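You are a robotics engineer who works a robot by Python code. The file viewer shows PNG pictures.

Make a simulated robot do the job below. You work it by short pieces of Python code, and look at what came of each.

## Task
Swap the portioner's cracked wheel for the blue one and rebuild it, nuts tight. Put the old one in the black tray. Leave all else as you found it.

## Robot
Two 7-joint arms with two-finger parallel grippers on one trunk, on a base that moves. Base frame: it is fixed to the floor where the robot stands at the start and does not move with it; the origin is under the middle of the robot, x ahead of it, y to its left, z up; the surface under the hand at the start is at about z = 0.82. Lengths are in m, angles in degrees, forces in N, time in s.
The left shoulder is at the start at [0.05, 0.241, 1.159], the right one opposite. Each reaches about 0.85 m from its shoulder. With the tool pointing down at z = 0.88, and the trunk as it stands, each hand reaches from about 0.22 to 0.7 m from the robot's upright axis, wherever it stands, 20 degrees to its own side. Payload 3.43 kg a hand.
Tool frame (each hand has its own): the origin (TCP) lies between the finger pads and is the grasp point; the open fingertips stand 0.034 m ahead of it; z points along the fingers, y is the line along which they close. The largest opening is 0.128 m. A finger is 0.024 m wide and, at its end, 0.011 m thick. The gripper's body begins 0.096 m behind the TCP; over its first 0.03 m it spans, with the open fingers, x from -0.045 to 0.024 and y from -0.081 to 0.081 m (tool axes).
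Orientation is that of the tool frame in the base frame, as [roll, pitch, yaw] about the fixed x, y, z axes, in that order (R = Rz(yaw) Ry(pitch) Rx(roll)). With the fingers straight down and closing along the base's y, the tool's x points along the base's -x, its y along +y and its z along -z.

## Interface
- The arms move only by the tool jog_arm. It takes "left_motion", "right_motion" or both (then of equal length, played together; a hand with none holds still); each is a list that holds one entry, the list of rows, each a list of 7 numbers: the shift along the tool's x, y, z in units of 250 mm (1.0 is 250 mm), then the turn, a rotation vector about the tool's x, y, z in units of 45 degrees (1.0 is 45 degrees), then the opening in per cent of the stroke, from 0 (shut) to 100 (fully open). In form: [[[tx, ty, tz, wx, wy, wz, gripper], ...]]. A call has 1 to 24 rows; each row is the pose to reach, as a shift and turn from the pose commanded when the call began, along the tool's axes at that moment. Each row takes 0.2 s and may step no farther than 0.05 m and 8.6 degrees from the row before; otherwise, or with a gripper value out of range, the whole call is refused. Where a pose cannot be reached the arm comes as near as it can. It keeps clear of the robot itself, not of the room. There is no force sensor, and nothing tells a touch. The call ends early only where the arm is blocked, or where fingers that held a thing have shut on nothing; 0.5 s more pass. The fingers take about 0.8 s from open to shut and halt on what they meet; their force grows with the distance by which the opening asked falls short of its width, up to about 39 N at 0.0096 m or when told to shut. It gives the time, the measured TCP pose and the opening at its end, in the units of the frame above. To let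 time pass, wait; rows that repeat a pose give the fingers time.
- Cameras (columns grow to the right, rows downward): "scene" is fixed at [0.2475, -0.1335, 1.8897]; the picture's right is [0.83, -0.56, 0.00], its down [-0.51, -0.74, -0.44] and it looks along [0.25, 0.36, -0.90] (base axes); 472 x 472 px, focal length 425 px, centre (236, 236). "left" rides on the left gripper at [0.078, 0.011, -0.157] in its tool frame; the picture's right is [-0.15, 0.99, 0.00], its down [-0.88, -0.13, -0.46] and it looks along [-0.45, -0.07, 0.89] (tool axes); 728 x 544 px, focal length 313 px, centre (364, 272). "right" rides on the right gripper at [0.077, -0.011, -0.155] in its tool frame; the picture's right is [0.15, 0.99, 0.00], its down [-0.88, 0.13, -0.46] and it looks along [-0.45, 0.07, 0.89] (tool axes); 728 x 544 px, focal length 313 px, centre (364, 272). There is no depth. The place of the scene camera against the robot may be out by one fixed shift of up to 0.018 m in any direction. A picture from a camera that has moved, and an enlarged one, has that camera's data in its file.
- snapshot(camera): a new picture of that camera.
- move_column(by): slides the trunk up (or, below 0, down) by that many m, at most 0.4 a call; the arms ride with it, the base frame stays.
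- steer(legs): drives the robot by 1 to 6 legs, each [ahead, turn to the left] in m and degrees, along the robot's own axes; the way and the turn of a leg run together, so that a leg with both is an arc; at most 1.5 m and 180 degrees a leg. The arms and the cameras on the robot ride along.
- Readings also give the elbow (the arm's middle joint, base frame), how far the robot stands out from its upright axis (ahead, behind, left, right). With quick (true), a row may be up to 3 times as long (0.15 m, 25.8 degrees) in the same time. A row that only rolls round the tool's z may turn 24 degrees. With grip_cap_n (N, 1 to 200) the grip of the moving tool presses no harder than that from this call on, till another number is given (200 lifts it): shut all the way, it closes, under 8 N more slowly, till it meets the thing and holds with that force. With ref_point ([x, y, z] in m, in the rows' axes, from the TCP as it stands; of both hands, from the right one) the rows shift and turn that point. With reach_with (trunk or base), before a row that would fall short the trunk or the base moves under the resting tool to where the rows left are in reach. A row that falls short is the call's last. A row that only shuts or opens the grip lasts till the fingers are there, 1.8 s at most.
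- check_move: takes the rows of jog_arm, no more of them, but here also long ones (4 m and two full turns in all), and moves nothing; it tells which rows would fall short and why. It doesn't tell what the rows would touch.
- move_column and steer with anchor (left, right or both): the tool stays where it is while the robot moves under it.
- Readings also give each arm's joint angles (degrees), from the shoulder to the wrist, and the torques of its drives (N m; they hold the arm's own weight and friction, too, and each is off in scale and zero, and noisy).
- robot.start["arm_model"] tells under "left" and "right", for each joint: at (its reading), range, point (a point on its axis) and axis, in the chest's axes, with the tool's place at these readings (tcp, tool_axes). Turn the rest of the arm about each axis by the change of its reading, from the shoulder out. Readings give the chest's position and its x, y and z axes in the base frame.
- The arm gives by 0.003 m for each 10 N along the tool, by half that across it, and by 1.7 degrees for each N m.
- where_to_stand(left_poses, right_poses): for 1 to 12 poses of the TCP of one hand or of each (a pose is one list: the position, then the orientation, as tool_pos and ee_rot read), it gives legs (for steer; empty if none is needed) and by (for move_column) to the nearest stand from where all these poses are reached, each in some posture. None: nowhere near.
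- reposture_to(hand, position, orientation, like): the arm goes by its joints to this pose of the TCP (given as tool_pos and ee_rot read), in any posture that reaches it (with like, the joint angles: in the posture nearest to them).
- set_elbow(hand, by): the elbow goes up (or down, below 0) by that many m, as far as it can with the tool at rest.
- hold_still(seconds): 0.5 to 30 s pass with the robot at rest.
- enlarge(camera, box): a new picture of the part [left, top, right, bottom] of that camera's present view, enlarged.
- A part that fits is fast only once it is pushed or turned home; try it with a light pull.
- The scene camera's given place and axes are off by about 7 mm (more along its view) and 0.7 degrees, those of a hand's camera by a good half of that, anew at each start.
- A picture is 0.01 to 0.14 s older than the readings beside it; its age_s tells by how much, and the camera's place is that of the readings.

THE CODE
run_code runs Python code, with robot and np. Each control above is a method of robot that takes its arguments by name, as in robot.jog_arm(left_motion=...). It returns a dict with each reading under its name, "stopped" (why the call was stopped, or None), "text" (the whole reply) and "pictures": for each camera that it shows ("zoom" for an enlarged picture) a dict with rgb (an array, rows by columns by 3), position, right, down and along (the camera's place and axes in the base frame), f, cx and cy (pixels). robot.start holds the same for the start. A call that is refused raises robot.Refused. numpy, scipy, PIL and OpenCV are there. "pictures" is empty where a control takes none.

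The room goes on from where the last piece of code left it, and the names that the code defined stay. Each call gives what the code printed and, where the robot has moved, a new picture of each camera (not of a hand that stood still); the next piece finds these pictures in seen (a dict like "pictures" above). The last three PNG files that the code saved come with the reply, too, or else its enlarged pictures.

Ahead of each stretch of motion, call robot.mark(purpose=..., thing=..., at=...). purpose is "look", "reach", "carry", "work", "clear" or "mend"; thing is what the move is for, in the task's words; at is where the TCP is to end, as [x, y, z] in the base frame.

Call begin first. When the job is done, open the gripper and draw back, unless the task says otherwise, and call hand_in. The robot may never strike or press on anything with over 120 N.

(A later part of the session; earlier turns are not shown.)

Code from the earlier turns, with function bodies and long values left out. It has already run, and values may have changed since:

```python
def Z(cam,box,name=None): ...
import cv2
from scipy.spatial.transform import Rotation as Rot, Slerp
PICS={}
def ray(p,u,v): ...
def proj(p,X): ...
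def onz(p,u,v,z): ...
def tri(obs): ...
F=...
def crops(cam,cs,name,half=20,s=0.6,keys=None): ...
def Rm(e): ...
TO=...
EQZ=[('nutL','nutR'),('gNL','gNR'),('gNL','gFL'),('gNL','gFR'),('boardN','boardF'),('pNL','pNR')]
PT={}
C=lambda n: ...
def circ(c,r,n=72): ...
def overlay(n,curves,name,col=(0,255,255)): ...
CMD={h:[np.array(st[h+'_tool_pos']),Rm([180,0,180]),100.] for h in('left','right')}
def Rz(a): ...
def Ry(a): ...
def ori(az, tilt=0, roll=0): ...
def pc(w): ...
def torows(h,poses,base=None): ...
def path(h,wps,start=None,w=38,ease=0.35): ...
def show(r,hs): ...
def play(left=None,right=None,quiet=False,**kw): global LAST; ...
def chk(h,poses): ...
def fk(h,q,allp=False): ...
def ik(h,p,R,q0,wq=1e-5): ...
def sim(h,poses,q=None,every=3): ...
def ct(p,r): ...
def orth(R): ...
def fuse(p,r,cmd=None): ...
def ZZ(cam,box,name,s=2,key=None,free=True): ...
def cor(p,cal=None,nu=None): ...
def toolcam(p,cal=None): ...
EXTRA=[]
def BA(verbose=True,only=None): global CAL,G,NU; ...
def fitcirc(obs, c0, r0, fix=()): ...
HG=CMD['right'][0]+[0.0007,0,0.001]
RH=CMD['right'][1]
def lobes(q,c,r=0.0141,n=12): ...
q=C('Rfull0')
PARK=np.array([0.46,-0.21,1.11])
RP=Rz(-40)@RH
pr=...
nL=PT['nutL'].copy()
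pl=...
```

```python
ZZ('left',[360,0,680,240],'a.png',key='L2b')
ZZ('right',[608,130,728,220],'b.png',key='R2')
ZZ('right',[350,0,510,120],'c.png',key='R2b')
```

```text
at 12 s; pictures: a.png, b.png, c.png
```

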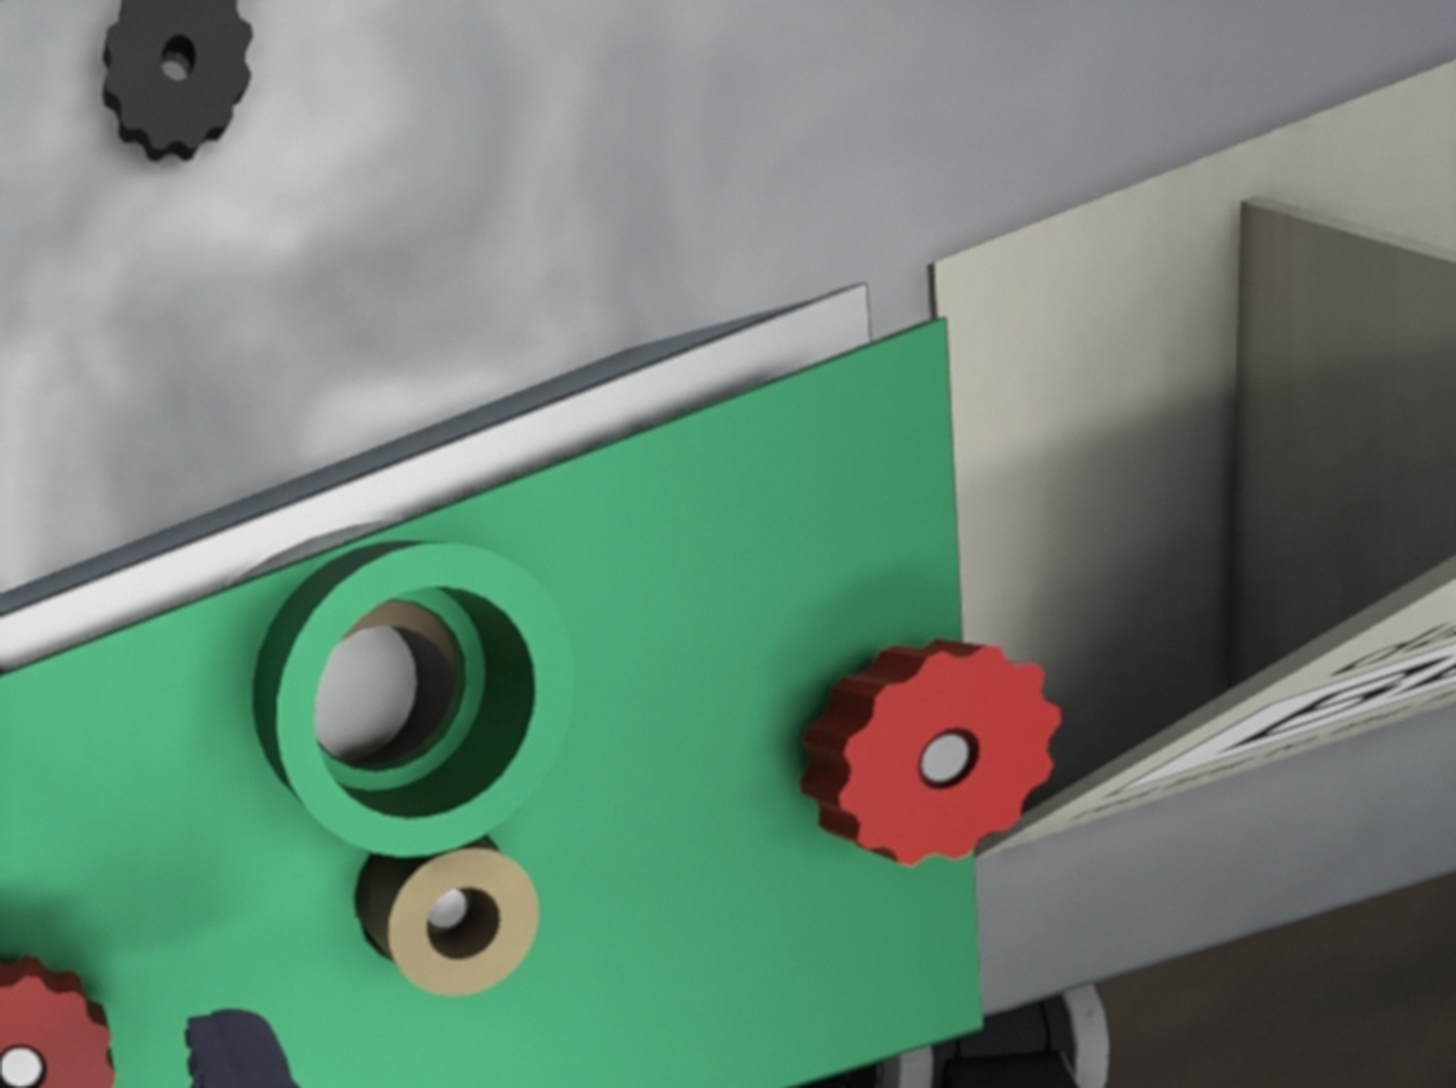

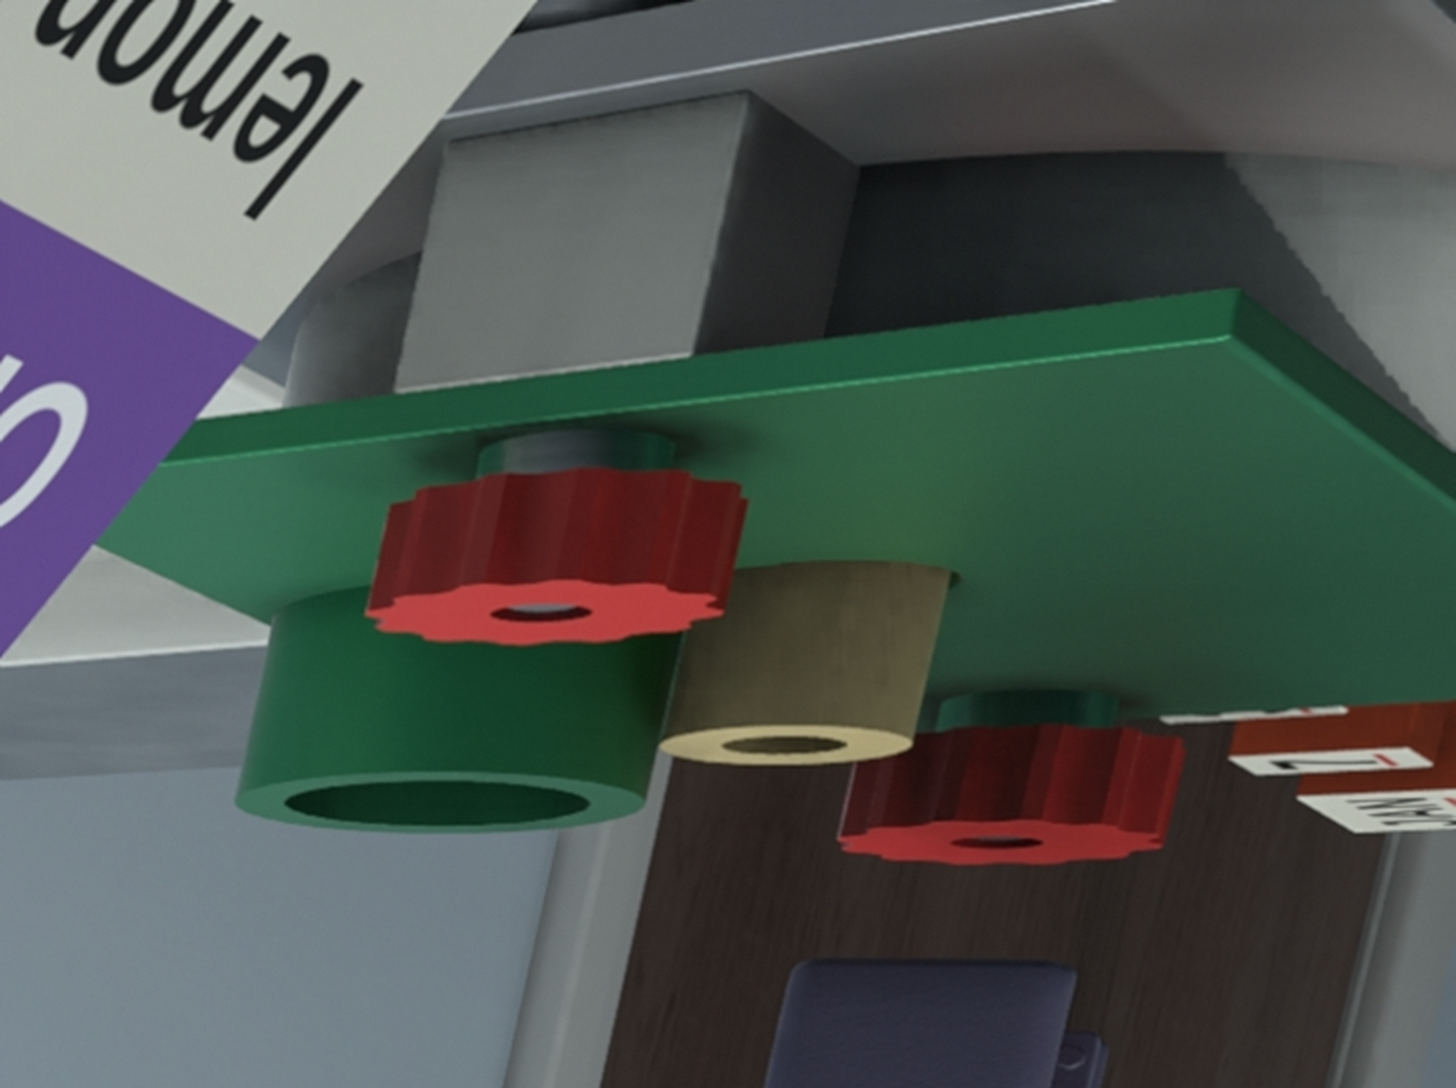

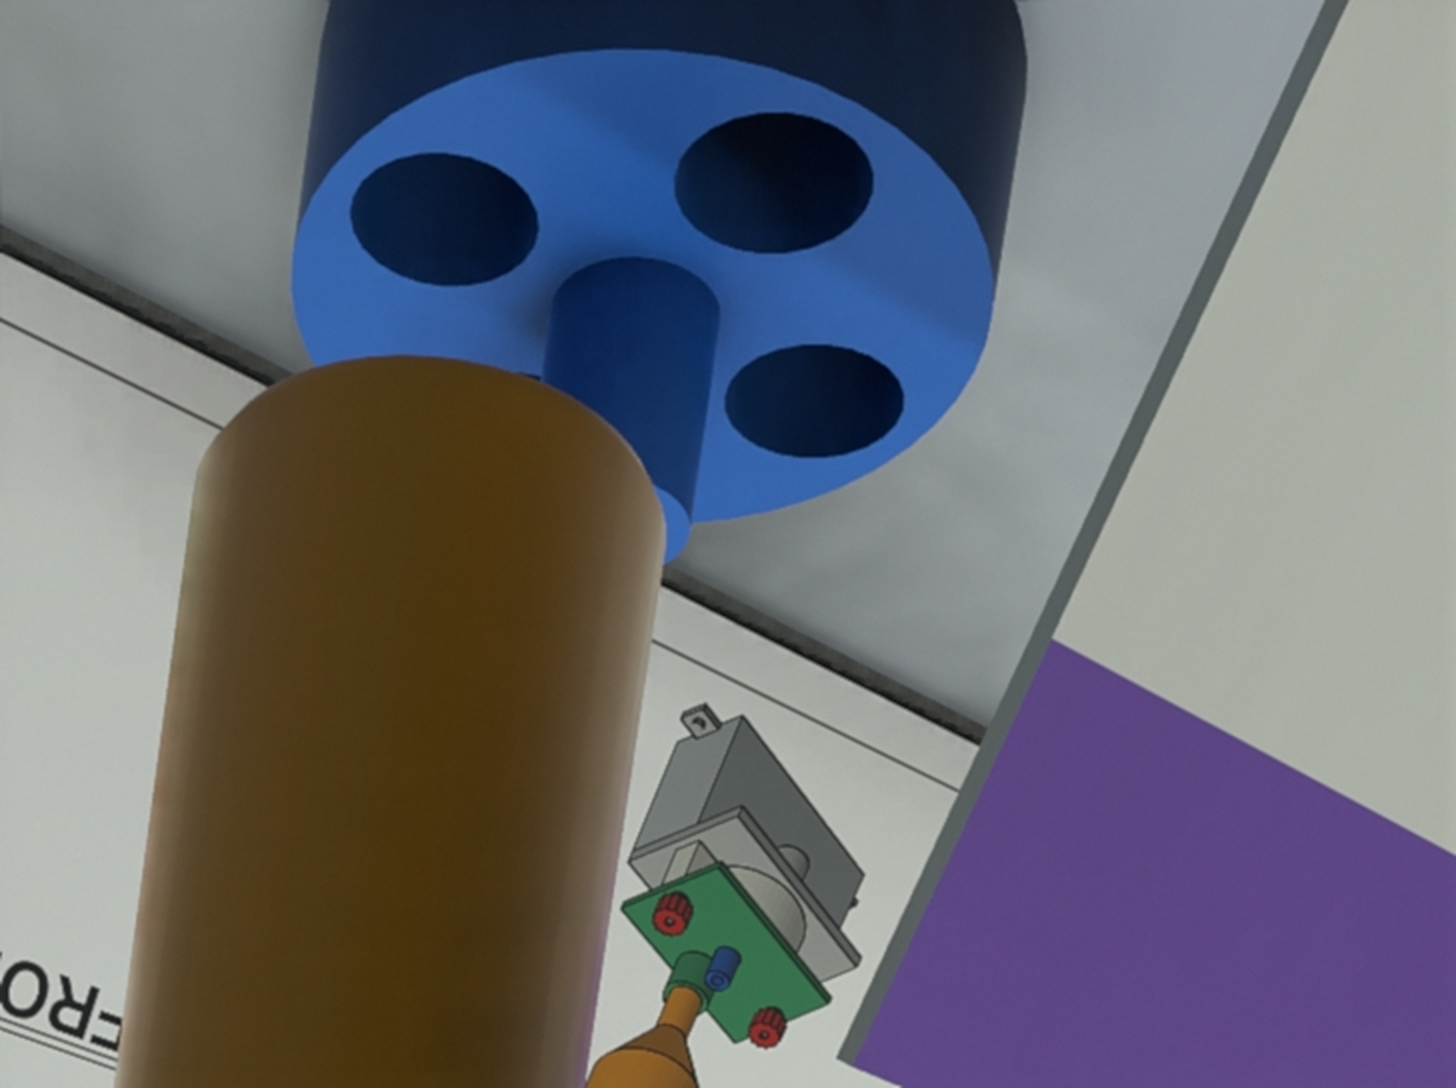

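```python
F['nutL'].update(L2=(663.5,467),R2=(997,842))
F['nutR'].update(L2b=(949,758.5),R2=(541.5,612),S2=(707,595.5))
F['hub'].update(L2=(1056.5,336.5),R2=(784.5,745),S2=(480,406.5))
F['gNL'].update(L2=(691,687),S2=(73,388))
F['gNR'].update(L2b=(983,1027),S2=(592,831),R2=(1229,338))
F['gFL'].update(L2=(492,177),S2=(400,81))
F['gFR'].update(L2b=(945,319),S2=(915,497))
F['sock']=dict(L2=(1021.5,140),L2b=(425,702.5),S2=(578.5,298),R2=(437,803.5))
F['bn2']=dict(L2b=(179,56),S2=(927,271),Rf2=(767,226))
F['pFR']=dict(L2b=(865,284),R0=(188,603))
F['pFL']=dict(L2=(467,133),L0=(1116,488))
EQZ+=[('pFR','pNR'),('pFL','pNL')]
F['cardTR']['R2b']=(838,1056)
F['bh1']=dict(R2b=(774,184),Rf1=(871,488),Sb=(376,487))
F['bh2']=dict(R2b=(444,220),Rf1=(779,621),Sb=(549,462))
F['bh3']=dict(R2b=(814,402),Rf1=(1025,582),Sb=(336,316))
EQZ+=[('bh1','bh2'),('bh1','bh3'),('bn1','bn2')]
EXTRA.append(lambda X:(X['blue']-(X['bh2']+X['bh3'])/2)[:2]/0.0003)
TO+=[('L2',('tip',1,-1,0.0457),(512,463)),('L2',('tip',1,1,0.0457),(811,421))]
import time;t0=time.time();BA();print(time.time()-t0)
```

```text
cost 27.184256834183508 n 138
{'left': array([-0.0008,  0.0012,  0.0021,  0.0079,  0.0036, -0.0009]), 'right': array([-0.0012, -0.0009, -0.0112, -0.0109, -0.0044, -0.    ]), 'scene': array([-0.0027,  0.0031,  0.0117, -0.0111,  0.0022,  0.0037])} [ 0.0117  0.0648  0.034   0.0231 -0.105   0.0293  0.0534]
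sd [0.0002 0.0003 0.0004 0.0013 0.0008 0.0006 0.0002 0.0003 0.0005 0.0013 0.0009 0.0007 0.0015 0.0017 0.001  0.0017 0.0014 0.001 ]
('left', 0.0) [ 0.2 -0.  -0.1 -0.3 -0.9  0.1]
('left', 12.5) [-0.1  0.1  0.  -0.3 -0.1 -0.2]
('right', 0.0) [-0.1 -0.1  0.1  0.2 -0.1  0. ]
('right', 4.7) [-0.1 -0.  -0.1 -0.2 -0.2  0.2]
('right', 12.5) [ 0.   0.   0.  -0.1  0.5  0.3]
nutL [0.3525 0.3667 0.9607] [0.3 0.4 0.5]
nutR [0.3875 0.2315 0.9608] [0.3 0.4 0.5]
hub [0.37   0.2993 0.9619] [0.3 0.4 0.4]
knob [0.4019 0.3078 1.1153] [0.3 0.4 0.5]
gNL [0.2973 0.3657 0.943 ] [0.4 0.4 0.5]
gNR [0.339  0.2058 0.9428] [0.3 0.4 0.5]
gFL [0.401  0.3922 0.9431] [0.4 0.5 0.5]
gFR [0.4424 0.2328 0.9428] [0.4 0.4 0.5]
pNL [0.2898 0.371  0.9096] [0.4 0.5 0.6]
pNR [0.3347 0.1974 0.9096] [0.4 0.4 0.6]
blue [ 0.5919 -0.0469  0.8724] [0.6 0.6 1. ]
bn1 [ 0.5843 -0.1448  0.8387] [0.7 0.7 0.9]
cardTR [ 0.4964 -0.1094  0.9802] [0.5 0.5 0.5]
boardN [0.2987 0.6371 0.8232] [1.  3.8 6.6]
pad [0.5619 0.153  0.851 ] [0.7 0.5 1.1]
cardBL [0.3373 0.1371 0.8238] [0.6 0.7 1.7]
sheetBL [0.6117 0.176  0.8266] [0.9 0.6 1.4]
sock [0.402  0.3076 0.9667] [0.3 0.4 0.5]
bn2 [0.5024 0.3242 0.8387] [0.5 0.5 0.9]
pFR [0.4498 0.2276 0.9097] [0.4 0.4 0.6]
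pFL [0.4054 0.4003 0.9096] [0.4 0.5 0.7]
bh1 [ 0.5644 -0.056   0.8462] [0.6 0.5 0.6]
bh2 [ 0.6012 -0.0744  0.8462] [0.6 0.6 0.7]
bh3 [ 0.5827 -0.0194  0.8462] [0.6 0.6 0.6]
('gNR', 'S0', array([-0.1156,  0.5918]))
2.5812766551971436
at 12 s; pictures: none, as the robot has not moved
```

```python
nL=np.array([0.3526,0.3667,0.981]);nR=np.array([0.3876,0.2315,0.981])
OP=pc(0.044)
robot.mark(purpose='reach',thing='left nut',at=list(map(float,nL)))
ps=path('left',[dict(p=nL,v=0.07,g=OP)])
play(left=ps+[(nL,CMD['left'][1],0)])
ZZ('right',[608,130,728,220],'a.png',key='Rn0',s=2)
def turn(p0,p1,a0,a1,g,step=8.4,ramp=1):
    n=1
    while True:
        w=np.minimum(1,np.minimum(np.arange(n)+1,n-np.arange(n))/(ramp+1))
        if abs(a1-a0)*w.max()/w.sum()<=step: break
        n+=1
    s=np.cumsum(w)/w.sum();p0=np.array(p0);p1=np.array(p1)
    return [(p0+(p1-p0)*x,ori(a0+(a1-a0)*x),g) for x in s]
robot.mark(purpose='work',thing='left nut',at=list(map(float,nL)))
play(left=turn(nL,nL,-176.7,-86.7,0,step=16))
ZZ('right',[608,130,728,220],'b.png',key='Rn1',s=2)
ZZ('left',[290,190,450,310],'c.png',s=1,free=False)
```

```text
t=14.7 left pos [0.3527, 0.3678, 0.9813] rot [-180.0, -0.1, 3.4] open 0.0282 | err mm [0.1 1.1 0.3] deg [ 0.  -0.1  0.1] 
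   q [-28.1, 104.2, 33.1, 121.6, 102.8, -87.0, -138.1] tq [8.21, 6.01, 6.23, -1.56, 0.07, 0.18, -0.05] chest z 1.1589 stopped None
t=16.5 left pos [0.3523, 0.3681, 0.9816] rot [180.0, -0.3, 93.6] open 0.0282 | err mm [-0.3  1.4  0.6] deg [0.3 0.  0.3] 
   q [-25.8, 105.5, 30.2, 121.6, 103.5, -85.9, -48.0] tq [8.79, 6.17, 6.15, -0.44, 0.56, 1.18, 0.08] chest z 1.159 stopped None
at 16 s; pictures: scene, left, a.png, b.png, c.png
```

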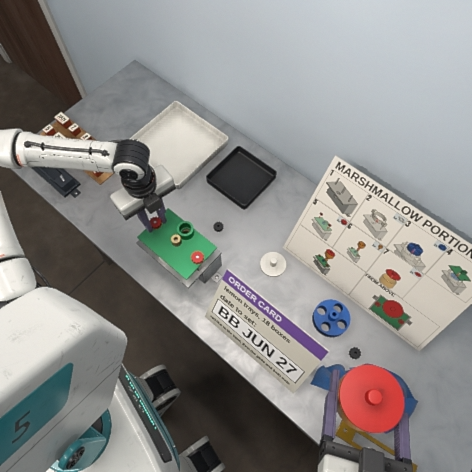

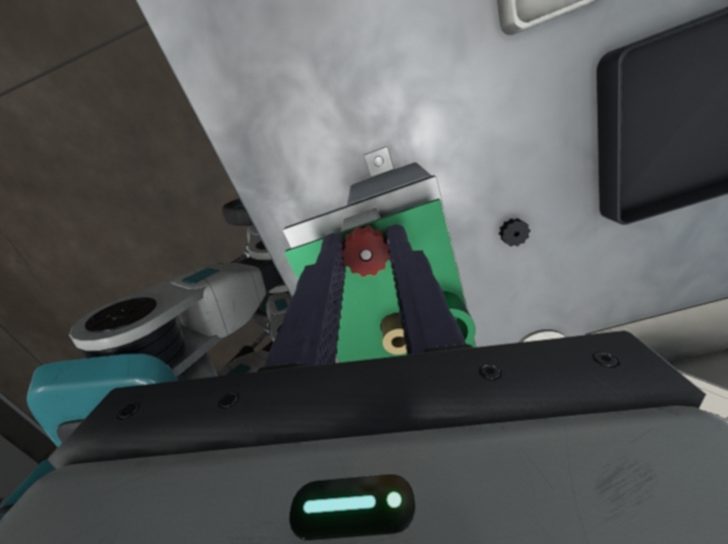

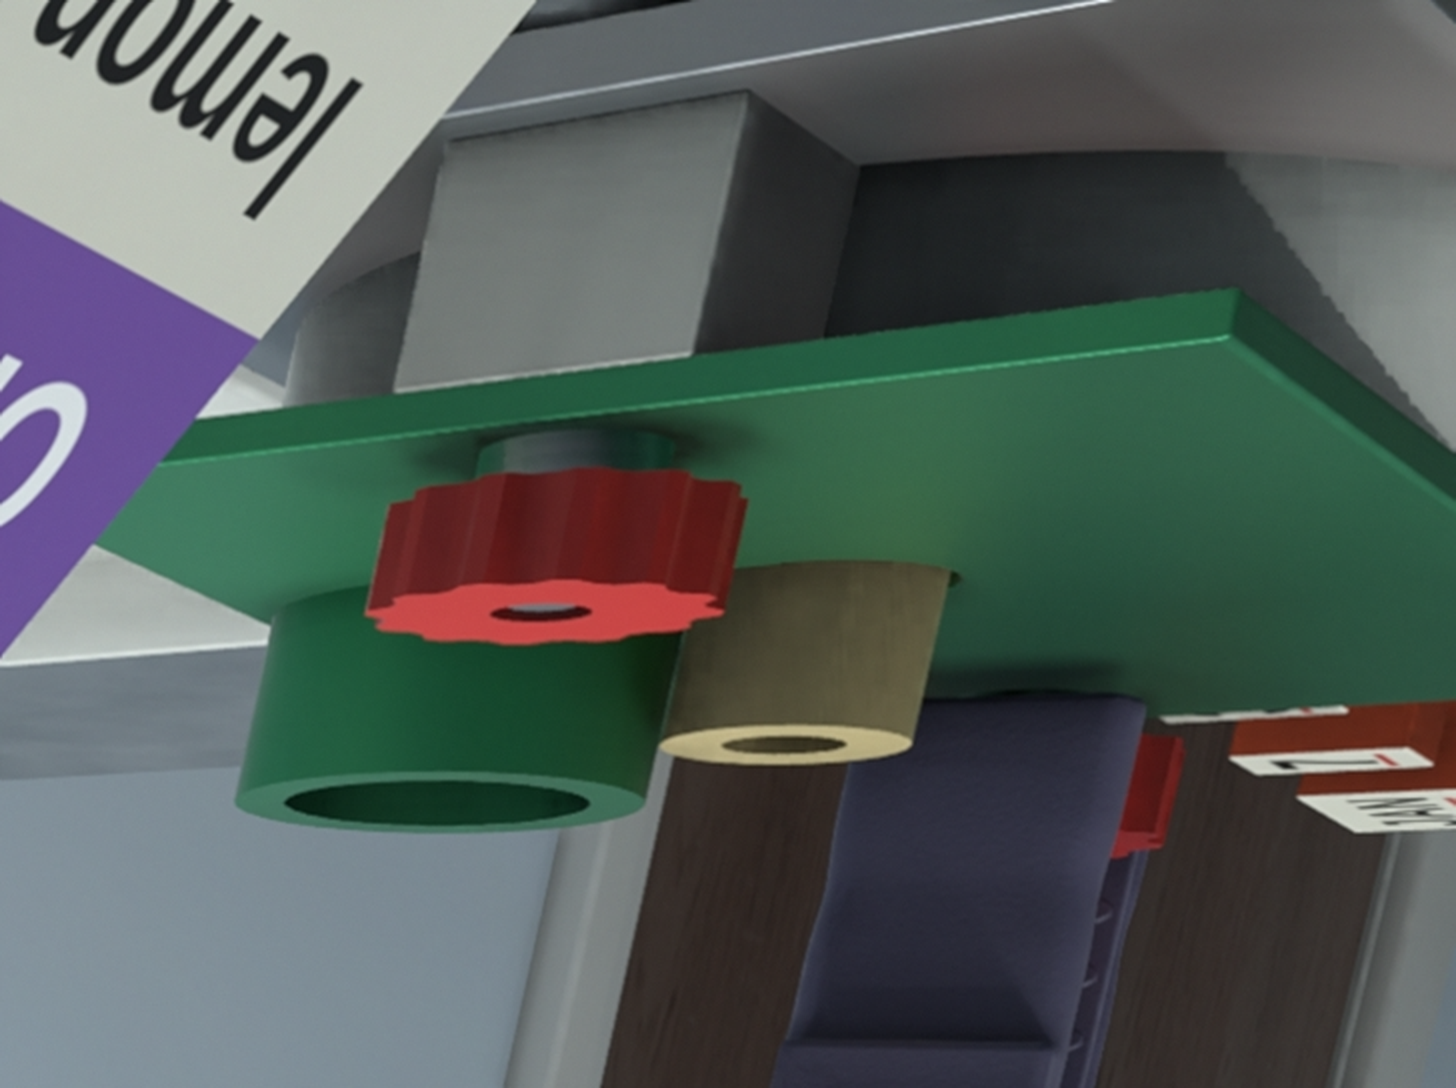

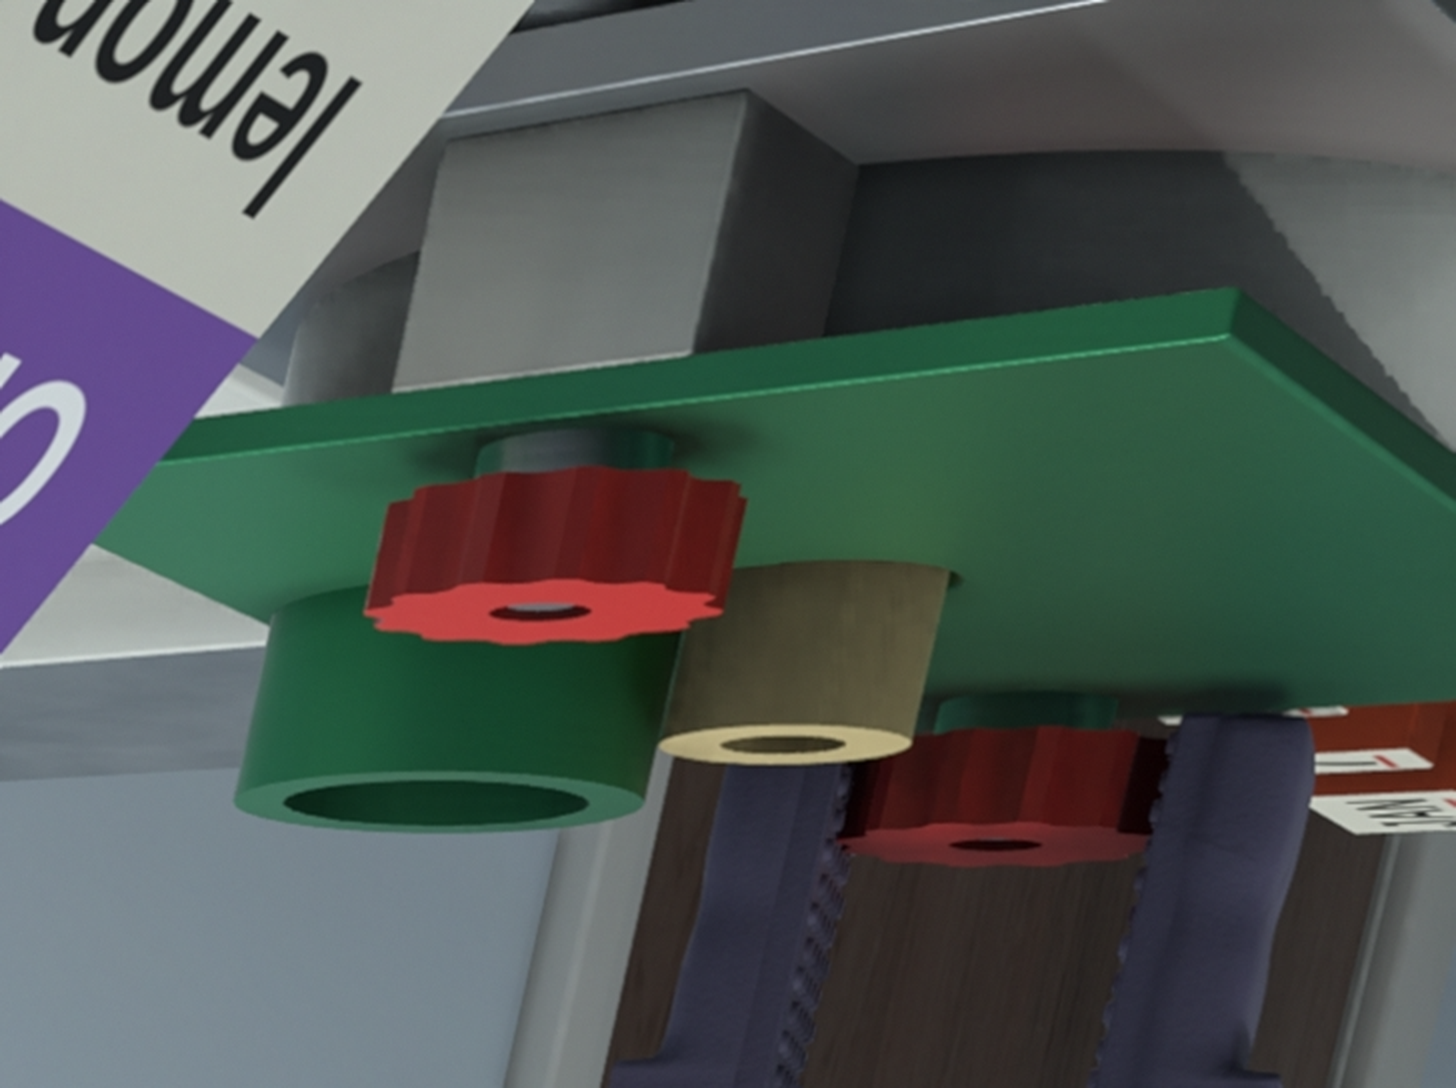

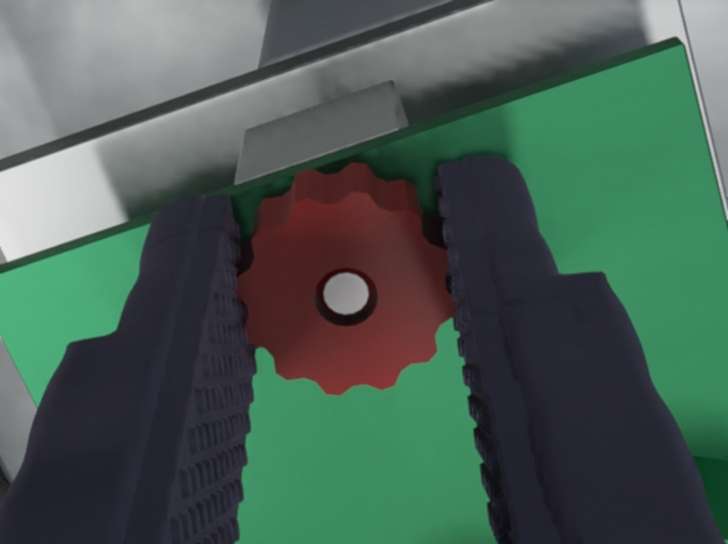

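```python
nL=np.array([0.3525,0.3672,0.981])
try:
    play(left=turn(CMD['left'][0],nL+[0,0,0.0016],-86.7,123.3,0,step=23.9))
except robot.Refused as e:
    print(e)
    play(left=turn(CMD['left'][0],nL+[0,0,0.0016],-86.7,123.3,0,step=23.9),quick=True)
ZZ('right',[608,130,728,220],'b.png',key='Rn2',s=2)
ZZ('left',[290,190,450,310],'c.png',s=1,free=False)
print(proj(C('R2'),PT['nutL']+[0,0,0.001])-proj(C('R2'),PT['nutL']),proj(C('R2'),PT['nutR']+[0,0,0.001])-proj(C('R2'),PT['nutR']))
```

```text
t=18.9 left pos [0.352, 0.367, 0.9811] rot [179.9, -0.1, -56.3] open 0.0281 | err mm [-0.5 -0.2 -1.5] deg [-0.1  0.   0.4] 
   q [-16.2, 112.0, 17.2, 121.5, 108.2, -78.9, 159.6] tq [9.92, 6.91, 6.5, -2.57, -0.04, 0.06, 0.11] chest z 1.1574 stopped None
[-1.7894  7.7654] [-1.976   9.0642]
at 19 s; pictures: scene, left, b.png, c.png
```

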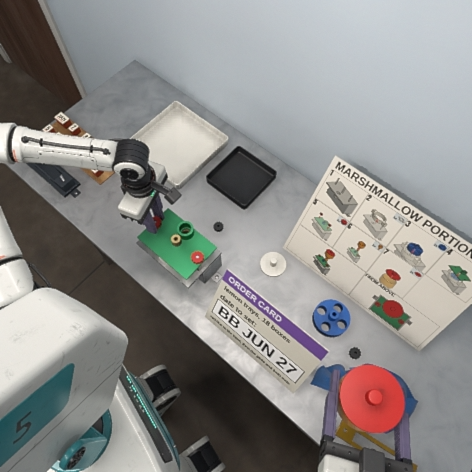

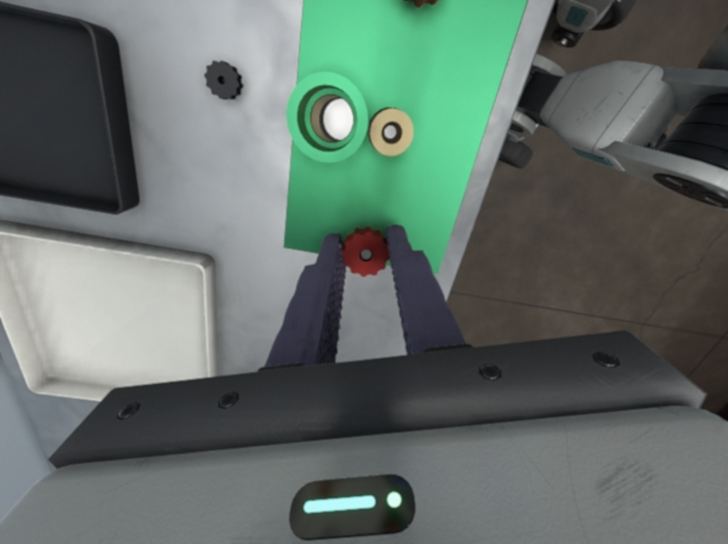

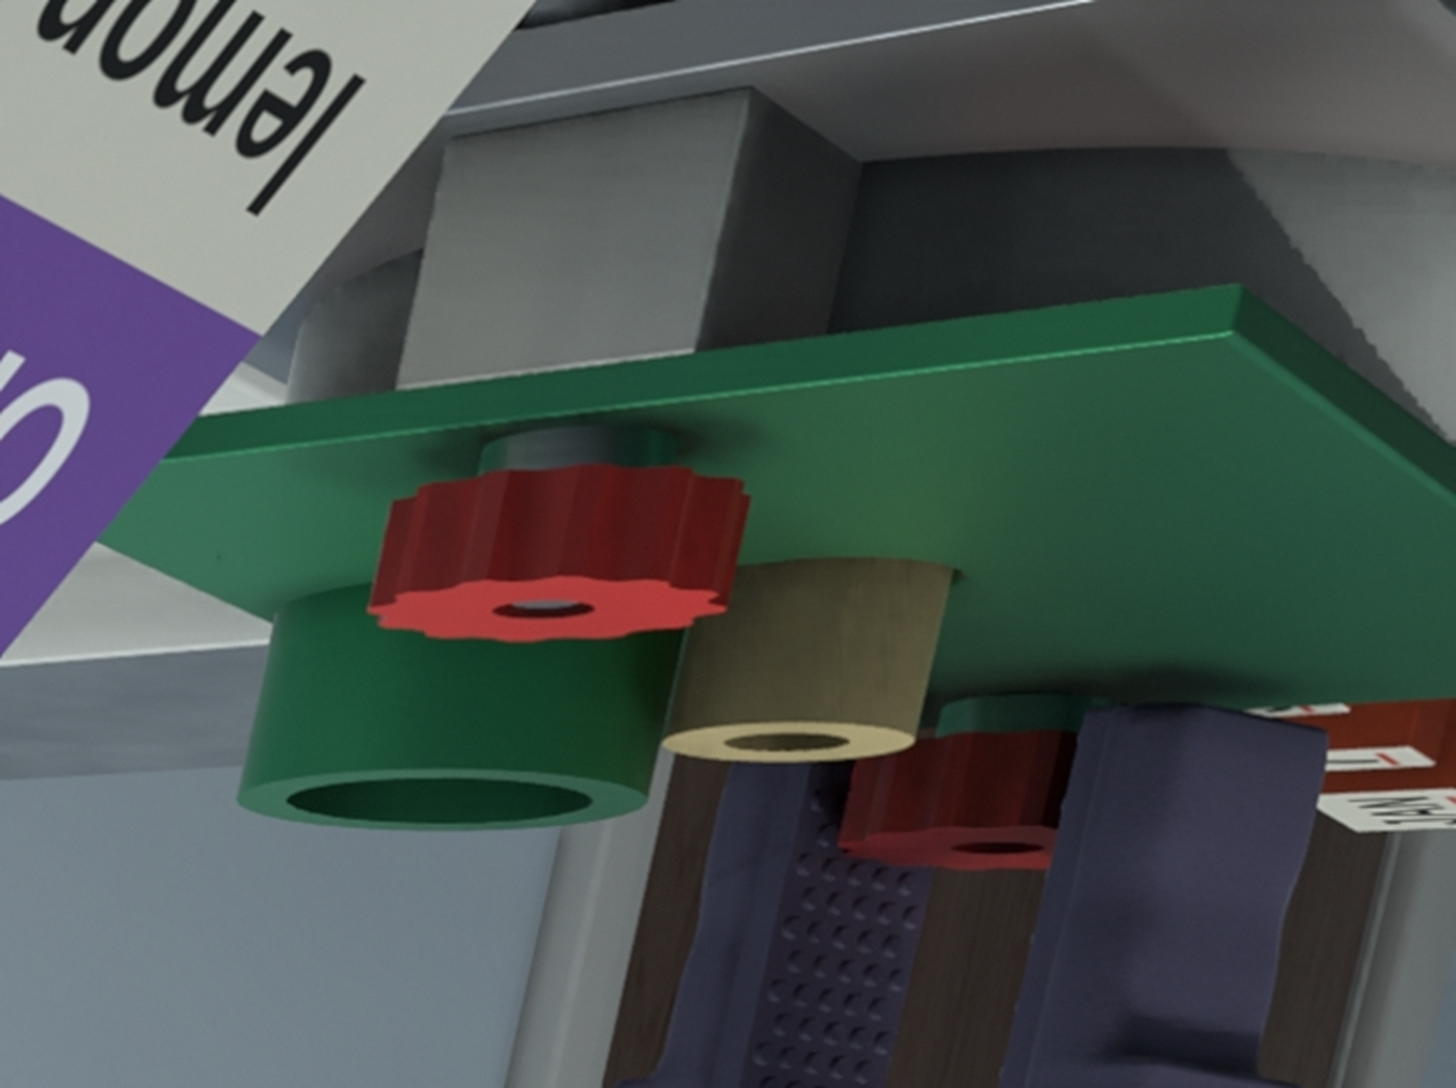

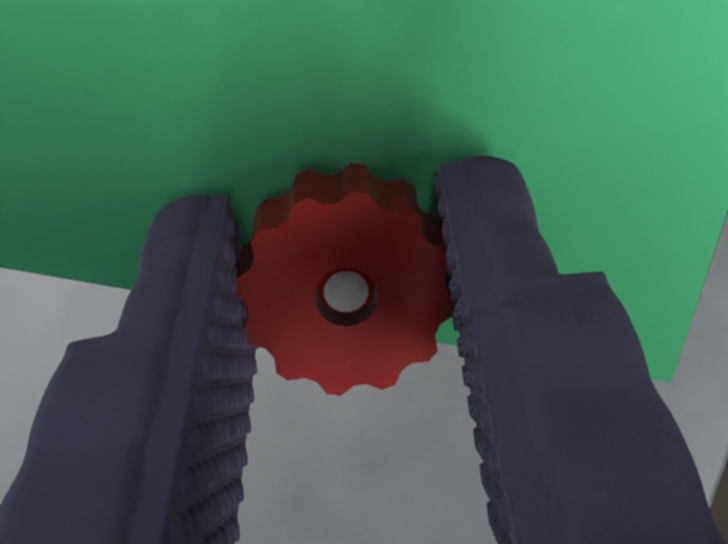

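```python
def edges(p,k):
    im=cv2.GaussianBlur(p['rgb'],(0,0),1.2).astype(float);R,G_,B=im[...,0],im[...,1],im[...,2]
    red=(R>1.7*G_)&(R>1.5*B)&(R>50)
    u0,u1,v0,v1=(940,1020,700,1080) if k=='nutL' else (490,570,450,950)
    m=red[v0:v1,u0:u1];v=[v0+np.nonzero(m[:,i])[0].max() for i in range(m.shape[1]) if m[:,i].sum()>40]
    return np.mean(v) if len(v)>10 else np.nan
def shift(p,ref='R2'):
    g=lambda q:cv2.GaussianBlur(q['rgb'][...,1],(0,0),1.5).astype('float32')
    T=g(PICS[ref])[50:330,640:900];r=cv2.matchTemplate(g(p)[10:370,600:940],T,cv2.TM_CCOEFF_NORMED)
    j,i=np.unravel_index(r.argmax(),r.shape)
    return i-40,j-40+0.5*(r[j-1,i]-r[j+1,i])/(r[j-1,i]-2*r[j,i]+r[j+1,i])
def rise(p,k):
    return (edges(p,k)-edges(PICS['R2'],k)-shift(p)[1]*(0.85 if k=='nutL' else 1))/(7.77 if k=='nutL' else 9.06)
print([rise(PICS[n],'nutL') for n in('Rn1','Rn2')],[rise(PICS[n],'nutR') for n in('Rn1','Rn2')])
PITCH=0.00125;OP=pc(0.041)
TURNED={'nutL':300.,'nutR':0.}
chk('left',turn(CMD['left'][0],nL+[0,0,0.001],123.3,-206.7,OP,step=23.9))
```

```text
[np.float64(0.1022210810693016), np.float64(0.9019125127497787)] [np.float64(0.05200724580035304), np.float64(0.04394227239996631)]
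left hand would fall short: row 9, 10, 11, 12, 13, 14 (row 9: joint 2, 7 at its end (1 is at the shoulder); short by 0.002 m and 124.0 degrees; another posture of the arm reaches the last pose; with reach_with the robot looks for a place from which the rows are in reach)
at 19 s; pictures: scene
```

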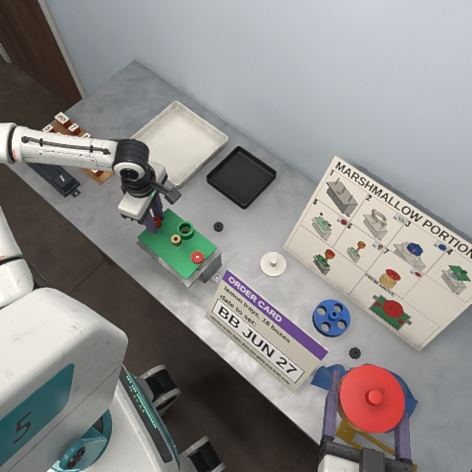

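```python
def torows(h,poses,base=None):
    p0,R0=(base or CMD[h])[:2];rows=[];prev=np.zeros(3)
    for p,R,g in poses:
        v=Rot.from_matrix(R0.T@R).as_rotvec(degrees=True);n=np.linalg.norm(v)
        if n>1e-6:
            v2=v*(n-360)/n
            if np.linalg.norm(v2-prev)<np.linalg.norm(v-prev): v=v2
        prev=v;rows.append([*map(float,np.round(R0.T@(p-p0)/0.25,7)),*map(float,np.round(v/45,7)),float(g)])
    return rows
b=turn(CMD['left'][0],nL+[0,0,0.001],123.3,-206.7,OP,step=23.9);print(len(b))
chk('left',b);
```

```text
15
every row is in reach
at 19 s; pictures: scene
```

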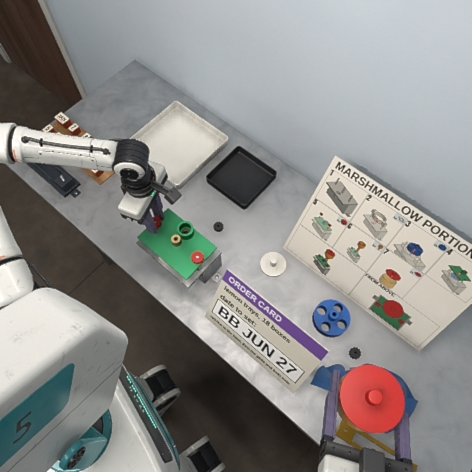

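```python
def side(name=None,key=None): return ZZ('right',[608,130,728,220],name,key=key,s=2)
def stroke_off(k,n0,a0,a1,acur,pull=0.0014):
    z=TURNED[k]/360*PITCH;p=n0+[0,0,z];c=CMD['left']
    play(left=[(c[0],c[1],OP)]+turn(c[0],p,acur,a0,OP,step=23.9)+[(p,ori(a0),0)])
    TURNED[k]+=a1-a0;z=TURNED[k]/360*PITCH
    play(left=turn(p,n0+[0,0,z+pull],a0,a1,0,step=23.9))
    s=side('b.png');r=rise(s,k);print(k,'turned',TURNED[k],'expected',round(z*1000,2),'rise',round(r,2));return r-z*1000
stroke_off('nutL',nL,-206.7,123.3,123.3)
ZZ('left',[290,190,450,310],'c.png',s=1,free=False);
```

```text
t=23.6 left pos [0.3523, 0.3671, 0.9815] rot [179.9, 0.2, -26.8] open 0.0272 | err mm [-0.2 -0.1 -0.5] deg [ 0.   0.2 -0.1] 
   q [-30.6, 103.7, 36.4, 121.2, 102.8, -88.3, -168.2] tq [8.49, 5.98, 6.09, -1.55, -0.08, -0.01, 0.03] chest z 1.1593 stopped None
t=27.0 left pos [0.3518, 0.3671, 0.9836] rot [179.9, 0.1, -56.6] open 0.0273 | err mm [-0.7 -0.1 -1. ] deg [0.  0.1 0.1] 
   q [-16.5, 112.2, 17.6, 121.3, 108.4, -79.1, 159.6] tq [9.96, 6.12, 6.28, -2.11, -0.09, -0.03, -0.01] chest z 1.1592 stopped None
nutL turned 630.0 expected 2.19 rise 1.97
at 27 s; pictures: scene, b.png, c.png
```

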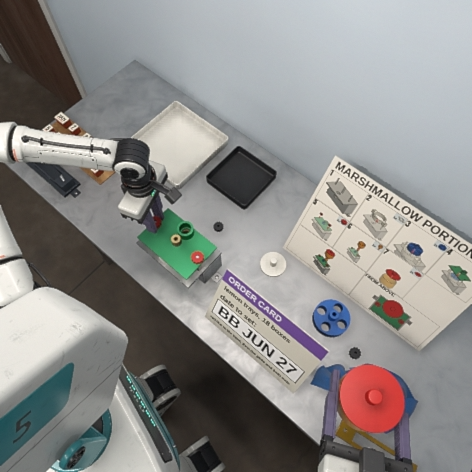

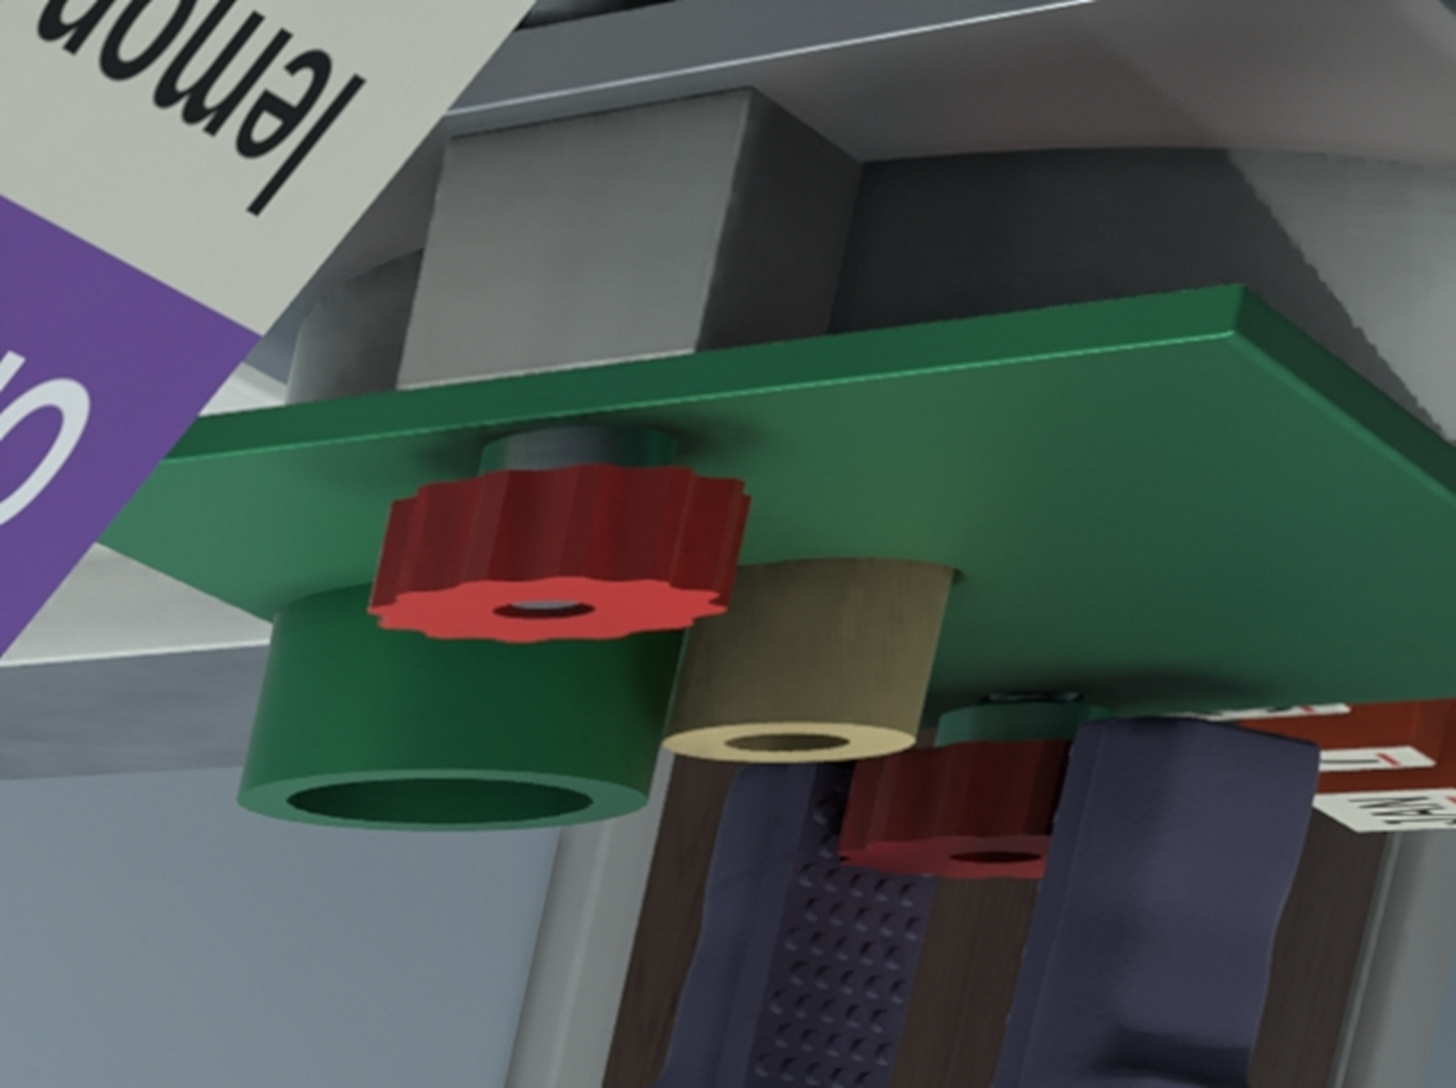

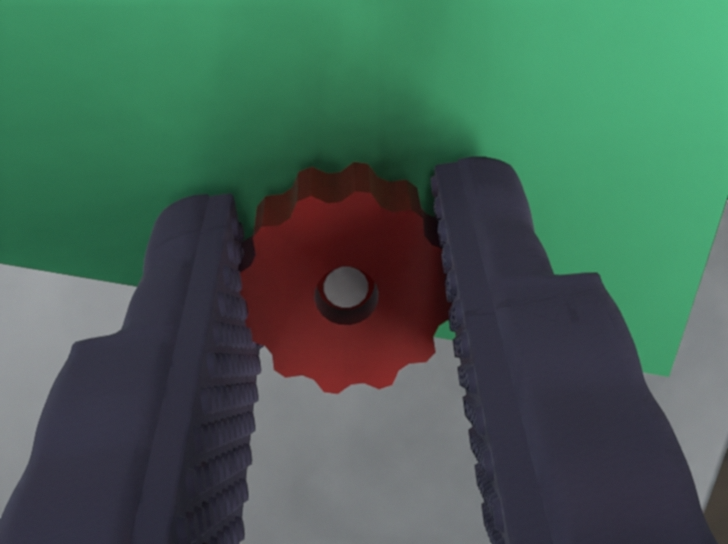

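```python
for i in range(2):
    d=stroke_off('nutL',nL,-206.7,123.3,123.3,pull=0.002)
    if not abs(d+0.2)<0.4: break
ZZ('left',[290,190,450,310],'c.png',s=1,free=False);
```

```text
t=32.0 left pos [0.3515, 0.3673, 0.9833] rot [-179.7, 0.2, -26.7] open 0.0282 | err mm [-1.   0.1  0.1] deg [ 0.4  0.  -0. ] 
   q [-29.2, 104.1, 34.8, 121.6, 102.8, -87.9, -167.8] tq [8.51, 5.8, 6.15, -1.34, 0.01, 0.06, 0.03] chest z 1.1586 stopped None
t=35.4 left pos [0.3523, 0.3666, 0.9836] rot [180.0, -0.1, -56.6] open 0.0282 | err mm [-0.2 -0.6 -2.7] deg [-0.1 -0.1  0.1] 
   q [-15.8, 111.9, 17.1, 121.5, 108.2, -79.1, 159.5] tq [11.3, 6.39, 7.29, -3.21, -0.24, 0.08, 0.09] chest z 1.1582 stopped None
nutL turned 960.0 expected 3.33 rise 3.19
t=39.9 left pos [0.3531, 0.3658, 0.9836] rot [180.0, 0.2, -26.6] open 0.0284 | err mm [ 0.6 -1.4 -0.7] deg [0.1 0.2 0.1] 
   q [-31.4, 103.6, 37.7, 121.2, 102.7, -88.8, -167.7] tq [8.8, 5.41, 6.23, -1.67, -0.12, 0.01, 0.05] chest z 1.1577 stopped None
t=43.3 left pos [0.3535, 0.3669, 0.9849] rot [-180.0, -0.4, -56.4] open 0.0284 | err mm [ 1.  -0.3 -2.6] deg [-0.3 -0.2  0.3] 
   q [-15.5, 111.6, 17.1, 121.5, 108.3, -79.3, 159.6] tq [9.65, 7.54, 6.93, -4.02, -0.38, -0.89, 0.09] chest z 1.1579 stopped None
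nutL turned 1290.0 expected 4.48 rise 4.08
at 43 s; pictures: scene, b.png, c.png
```

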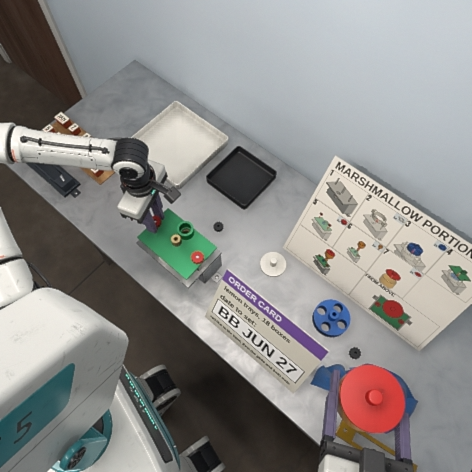

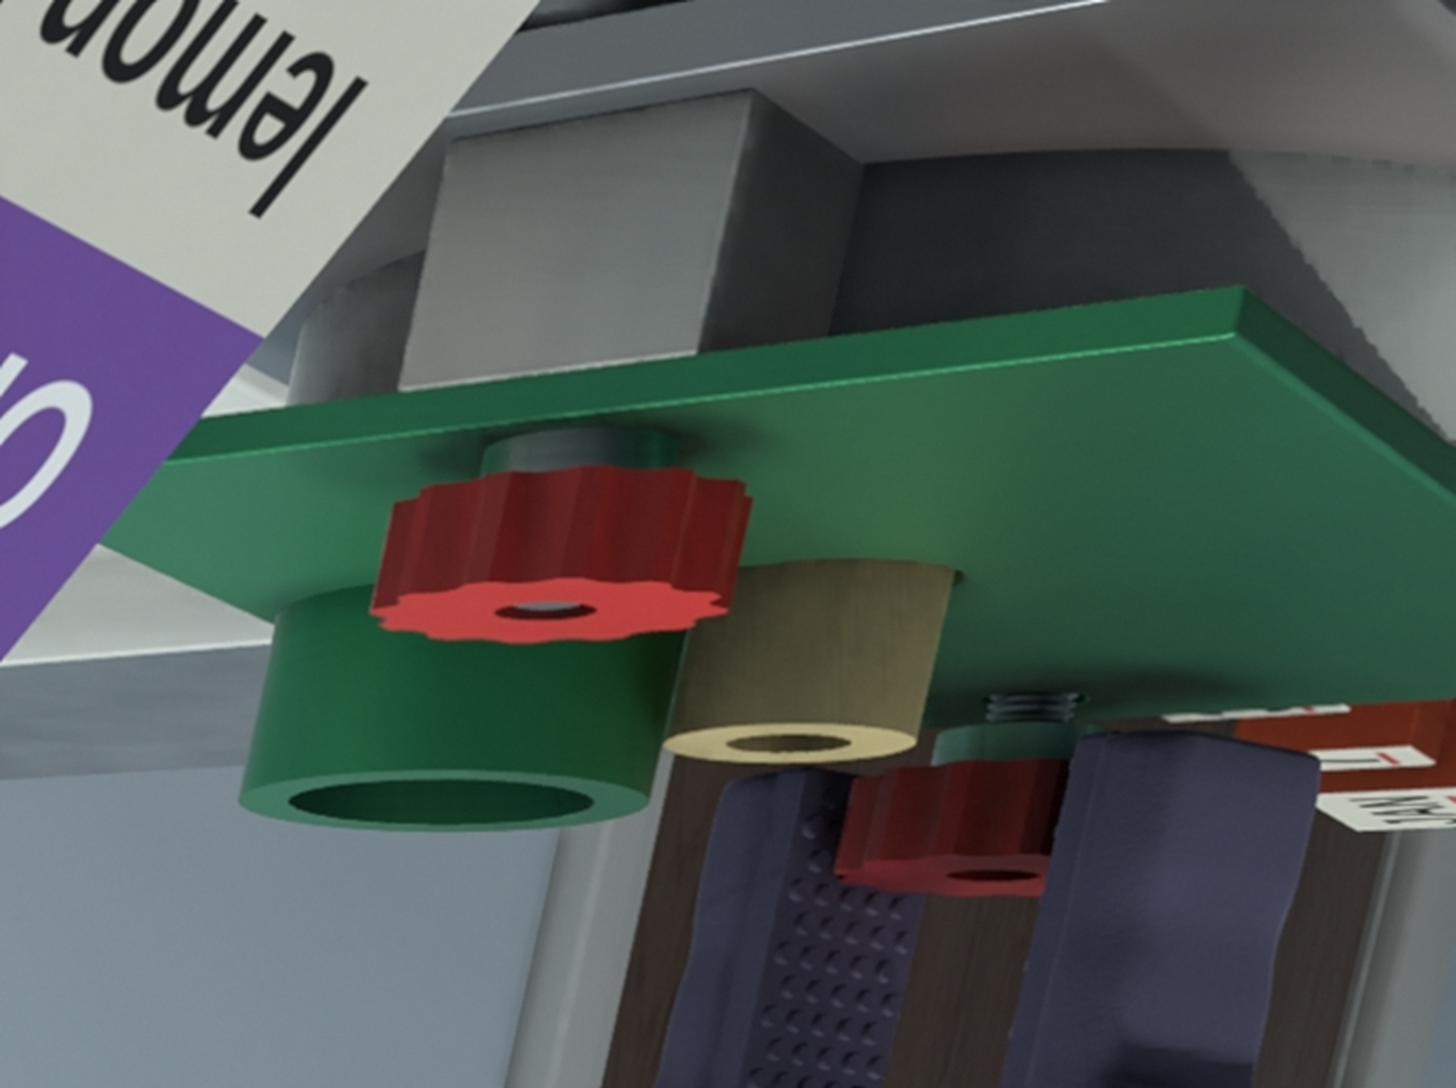

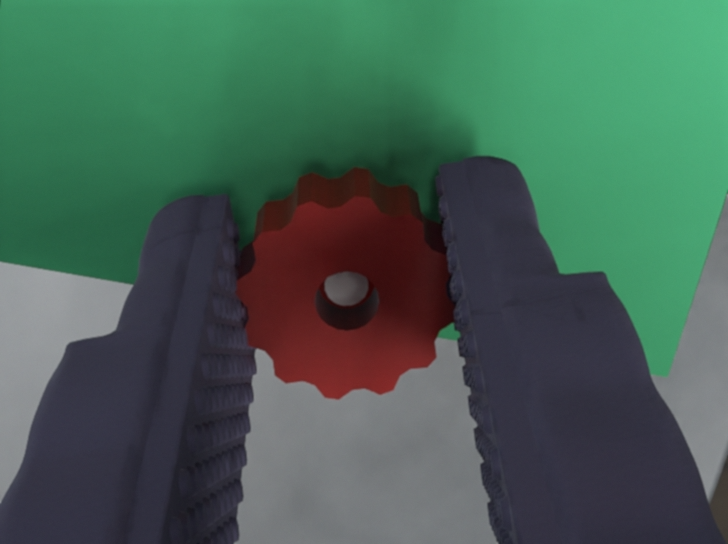

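```python
for i in range(4):
    d=stroke_off('nutL',nL,-206.7,123.3,123.3,pull=0.002)
    if not abs(d+0.2)<0.45: break
ZZ('left',[290,190,450,310],'c.png',s=1,free=False);
```

```text
t=47.8 left pos [0.3538, 0.3672, 0.9852] rot [180.0, 0.0, -26.6] open 0.0268 | err mm [ 1.3  0.  -0.3] deg [0.  0.  0.1] 
   q [-29.9, 103.9, 36.4, 121.2, 103.1, -88.6, -167.9] tq [8.53, 5.99, 6.1, -1.3, -0.02, 0.03, 0.07] chest z 1.1573 stopped None
t=51.2 left pos [0.3536, 0.3678, 0.9887] rot [180.0, 0.0, -56.3] open 0.0268 | err mm [1.1 0.6 0.1] deg [0.  0.  0.4] 
   q [-16.4, 111.5, 18.5, 121.2, 108.3, -80.3, 159.8] tq [8.97, 5.89, 5.85, -2.17, 0.02, -0.07, -0.07] chest z 1.1598 stopped None
nutL turned 1620.0 expected 5.62 rise 7.27
at 51 s; pictures: scene, left, b.png, c.png
```

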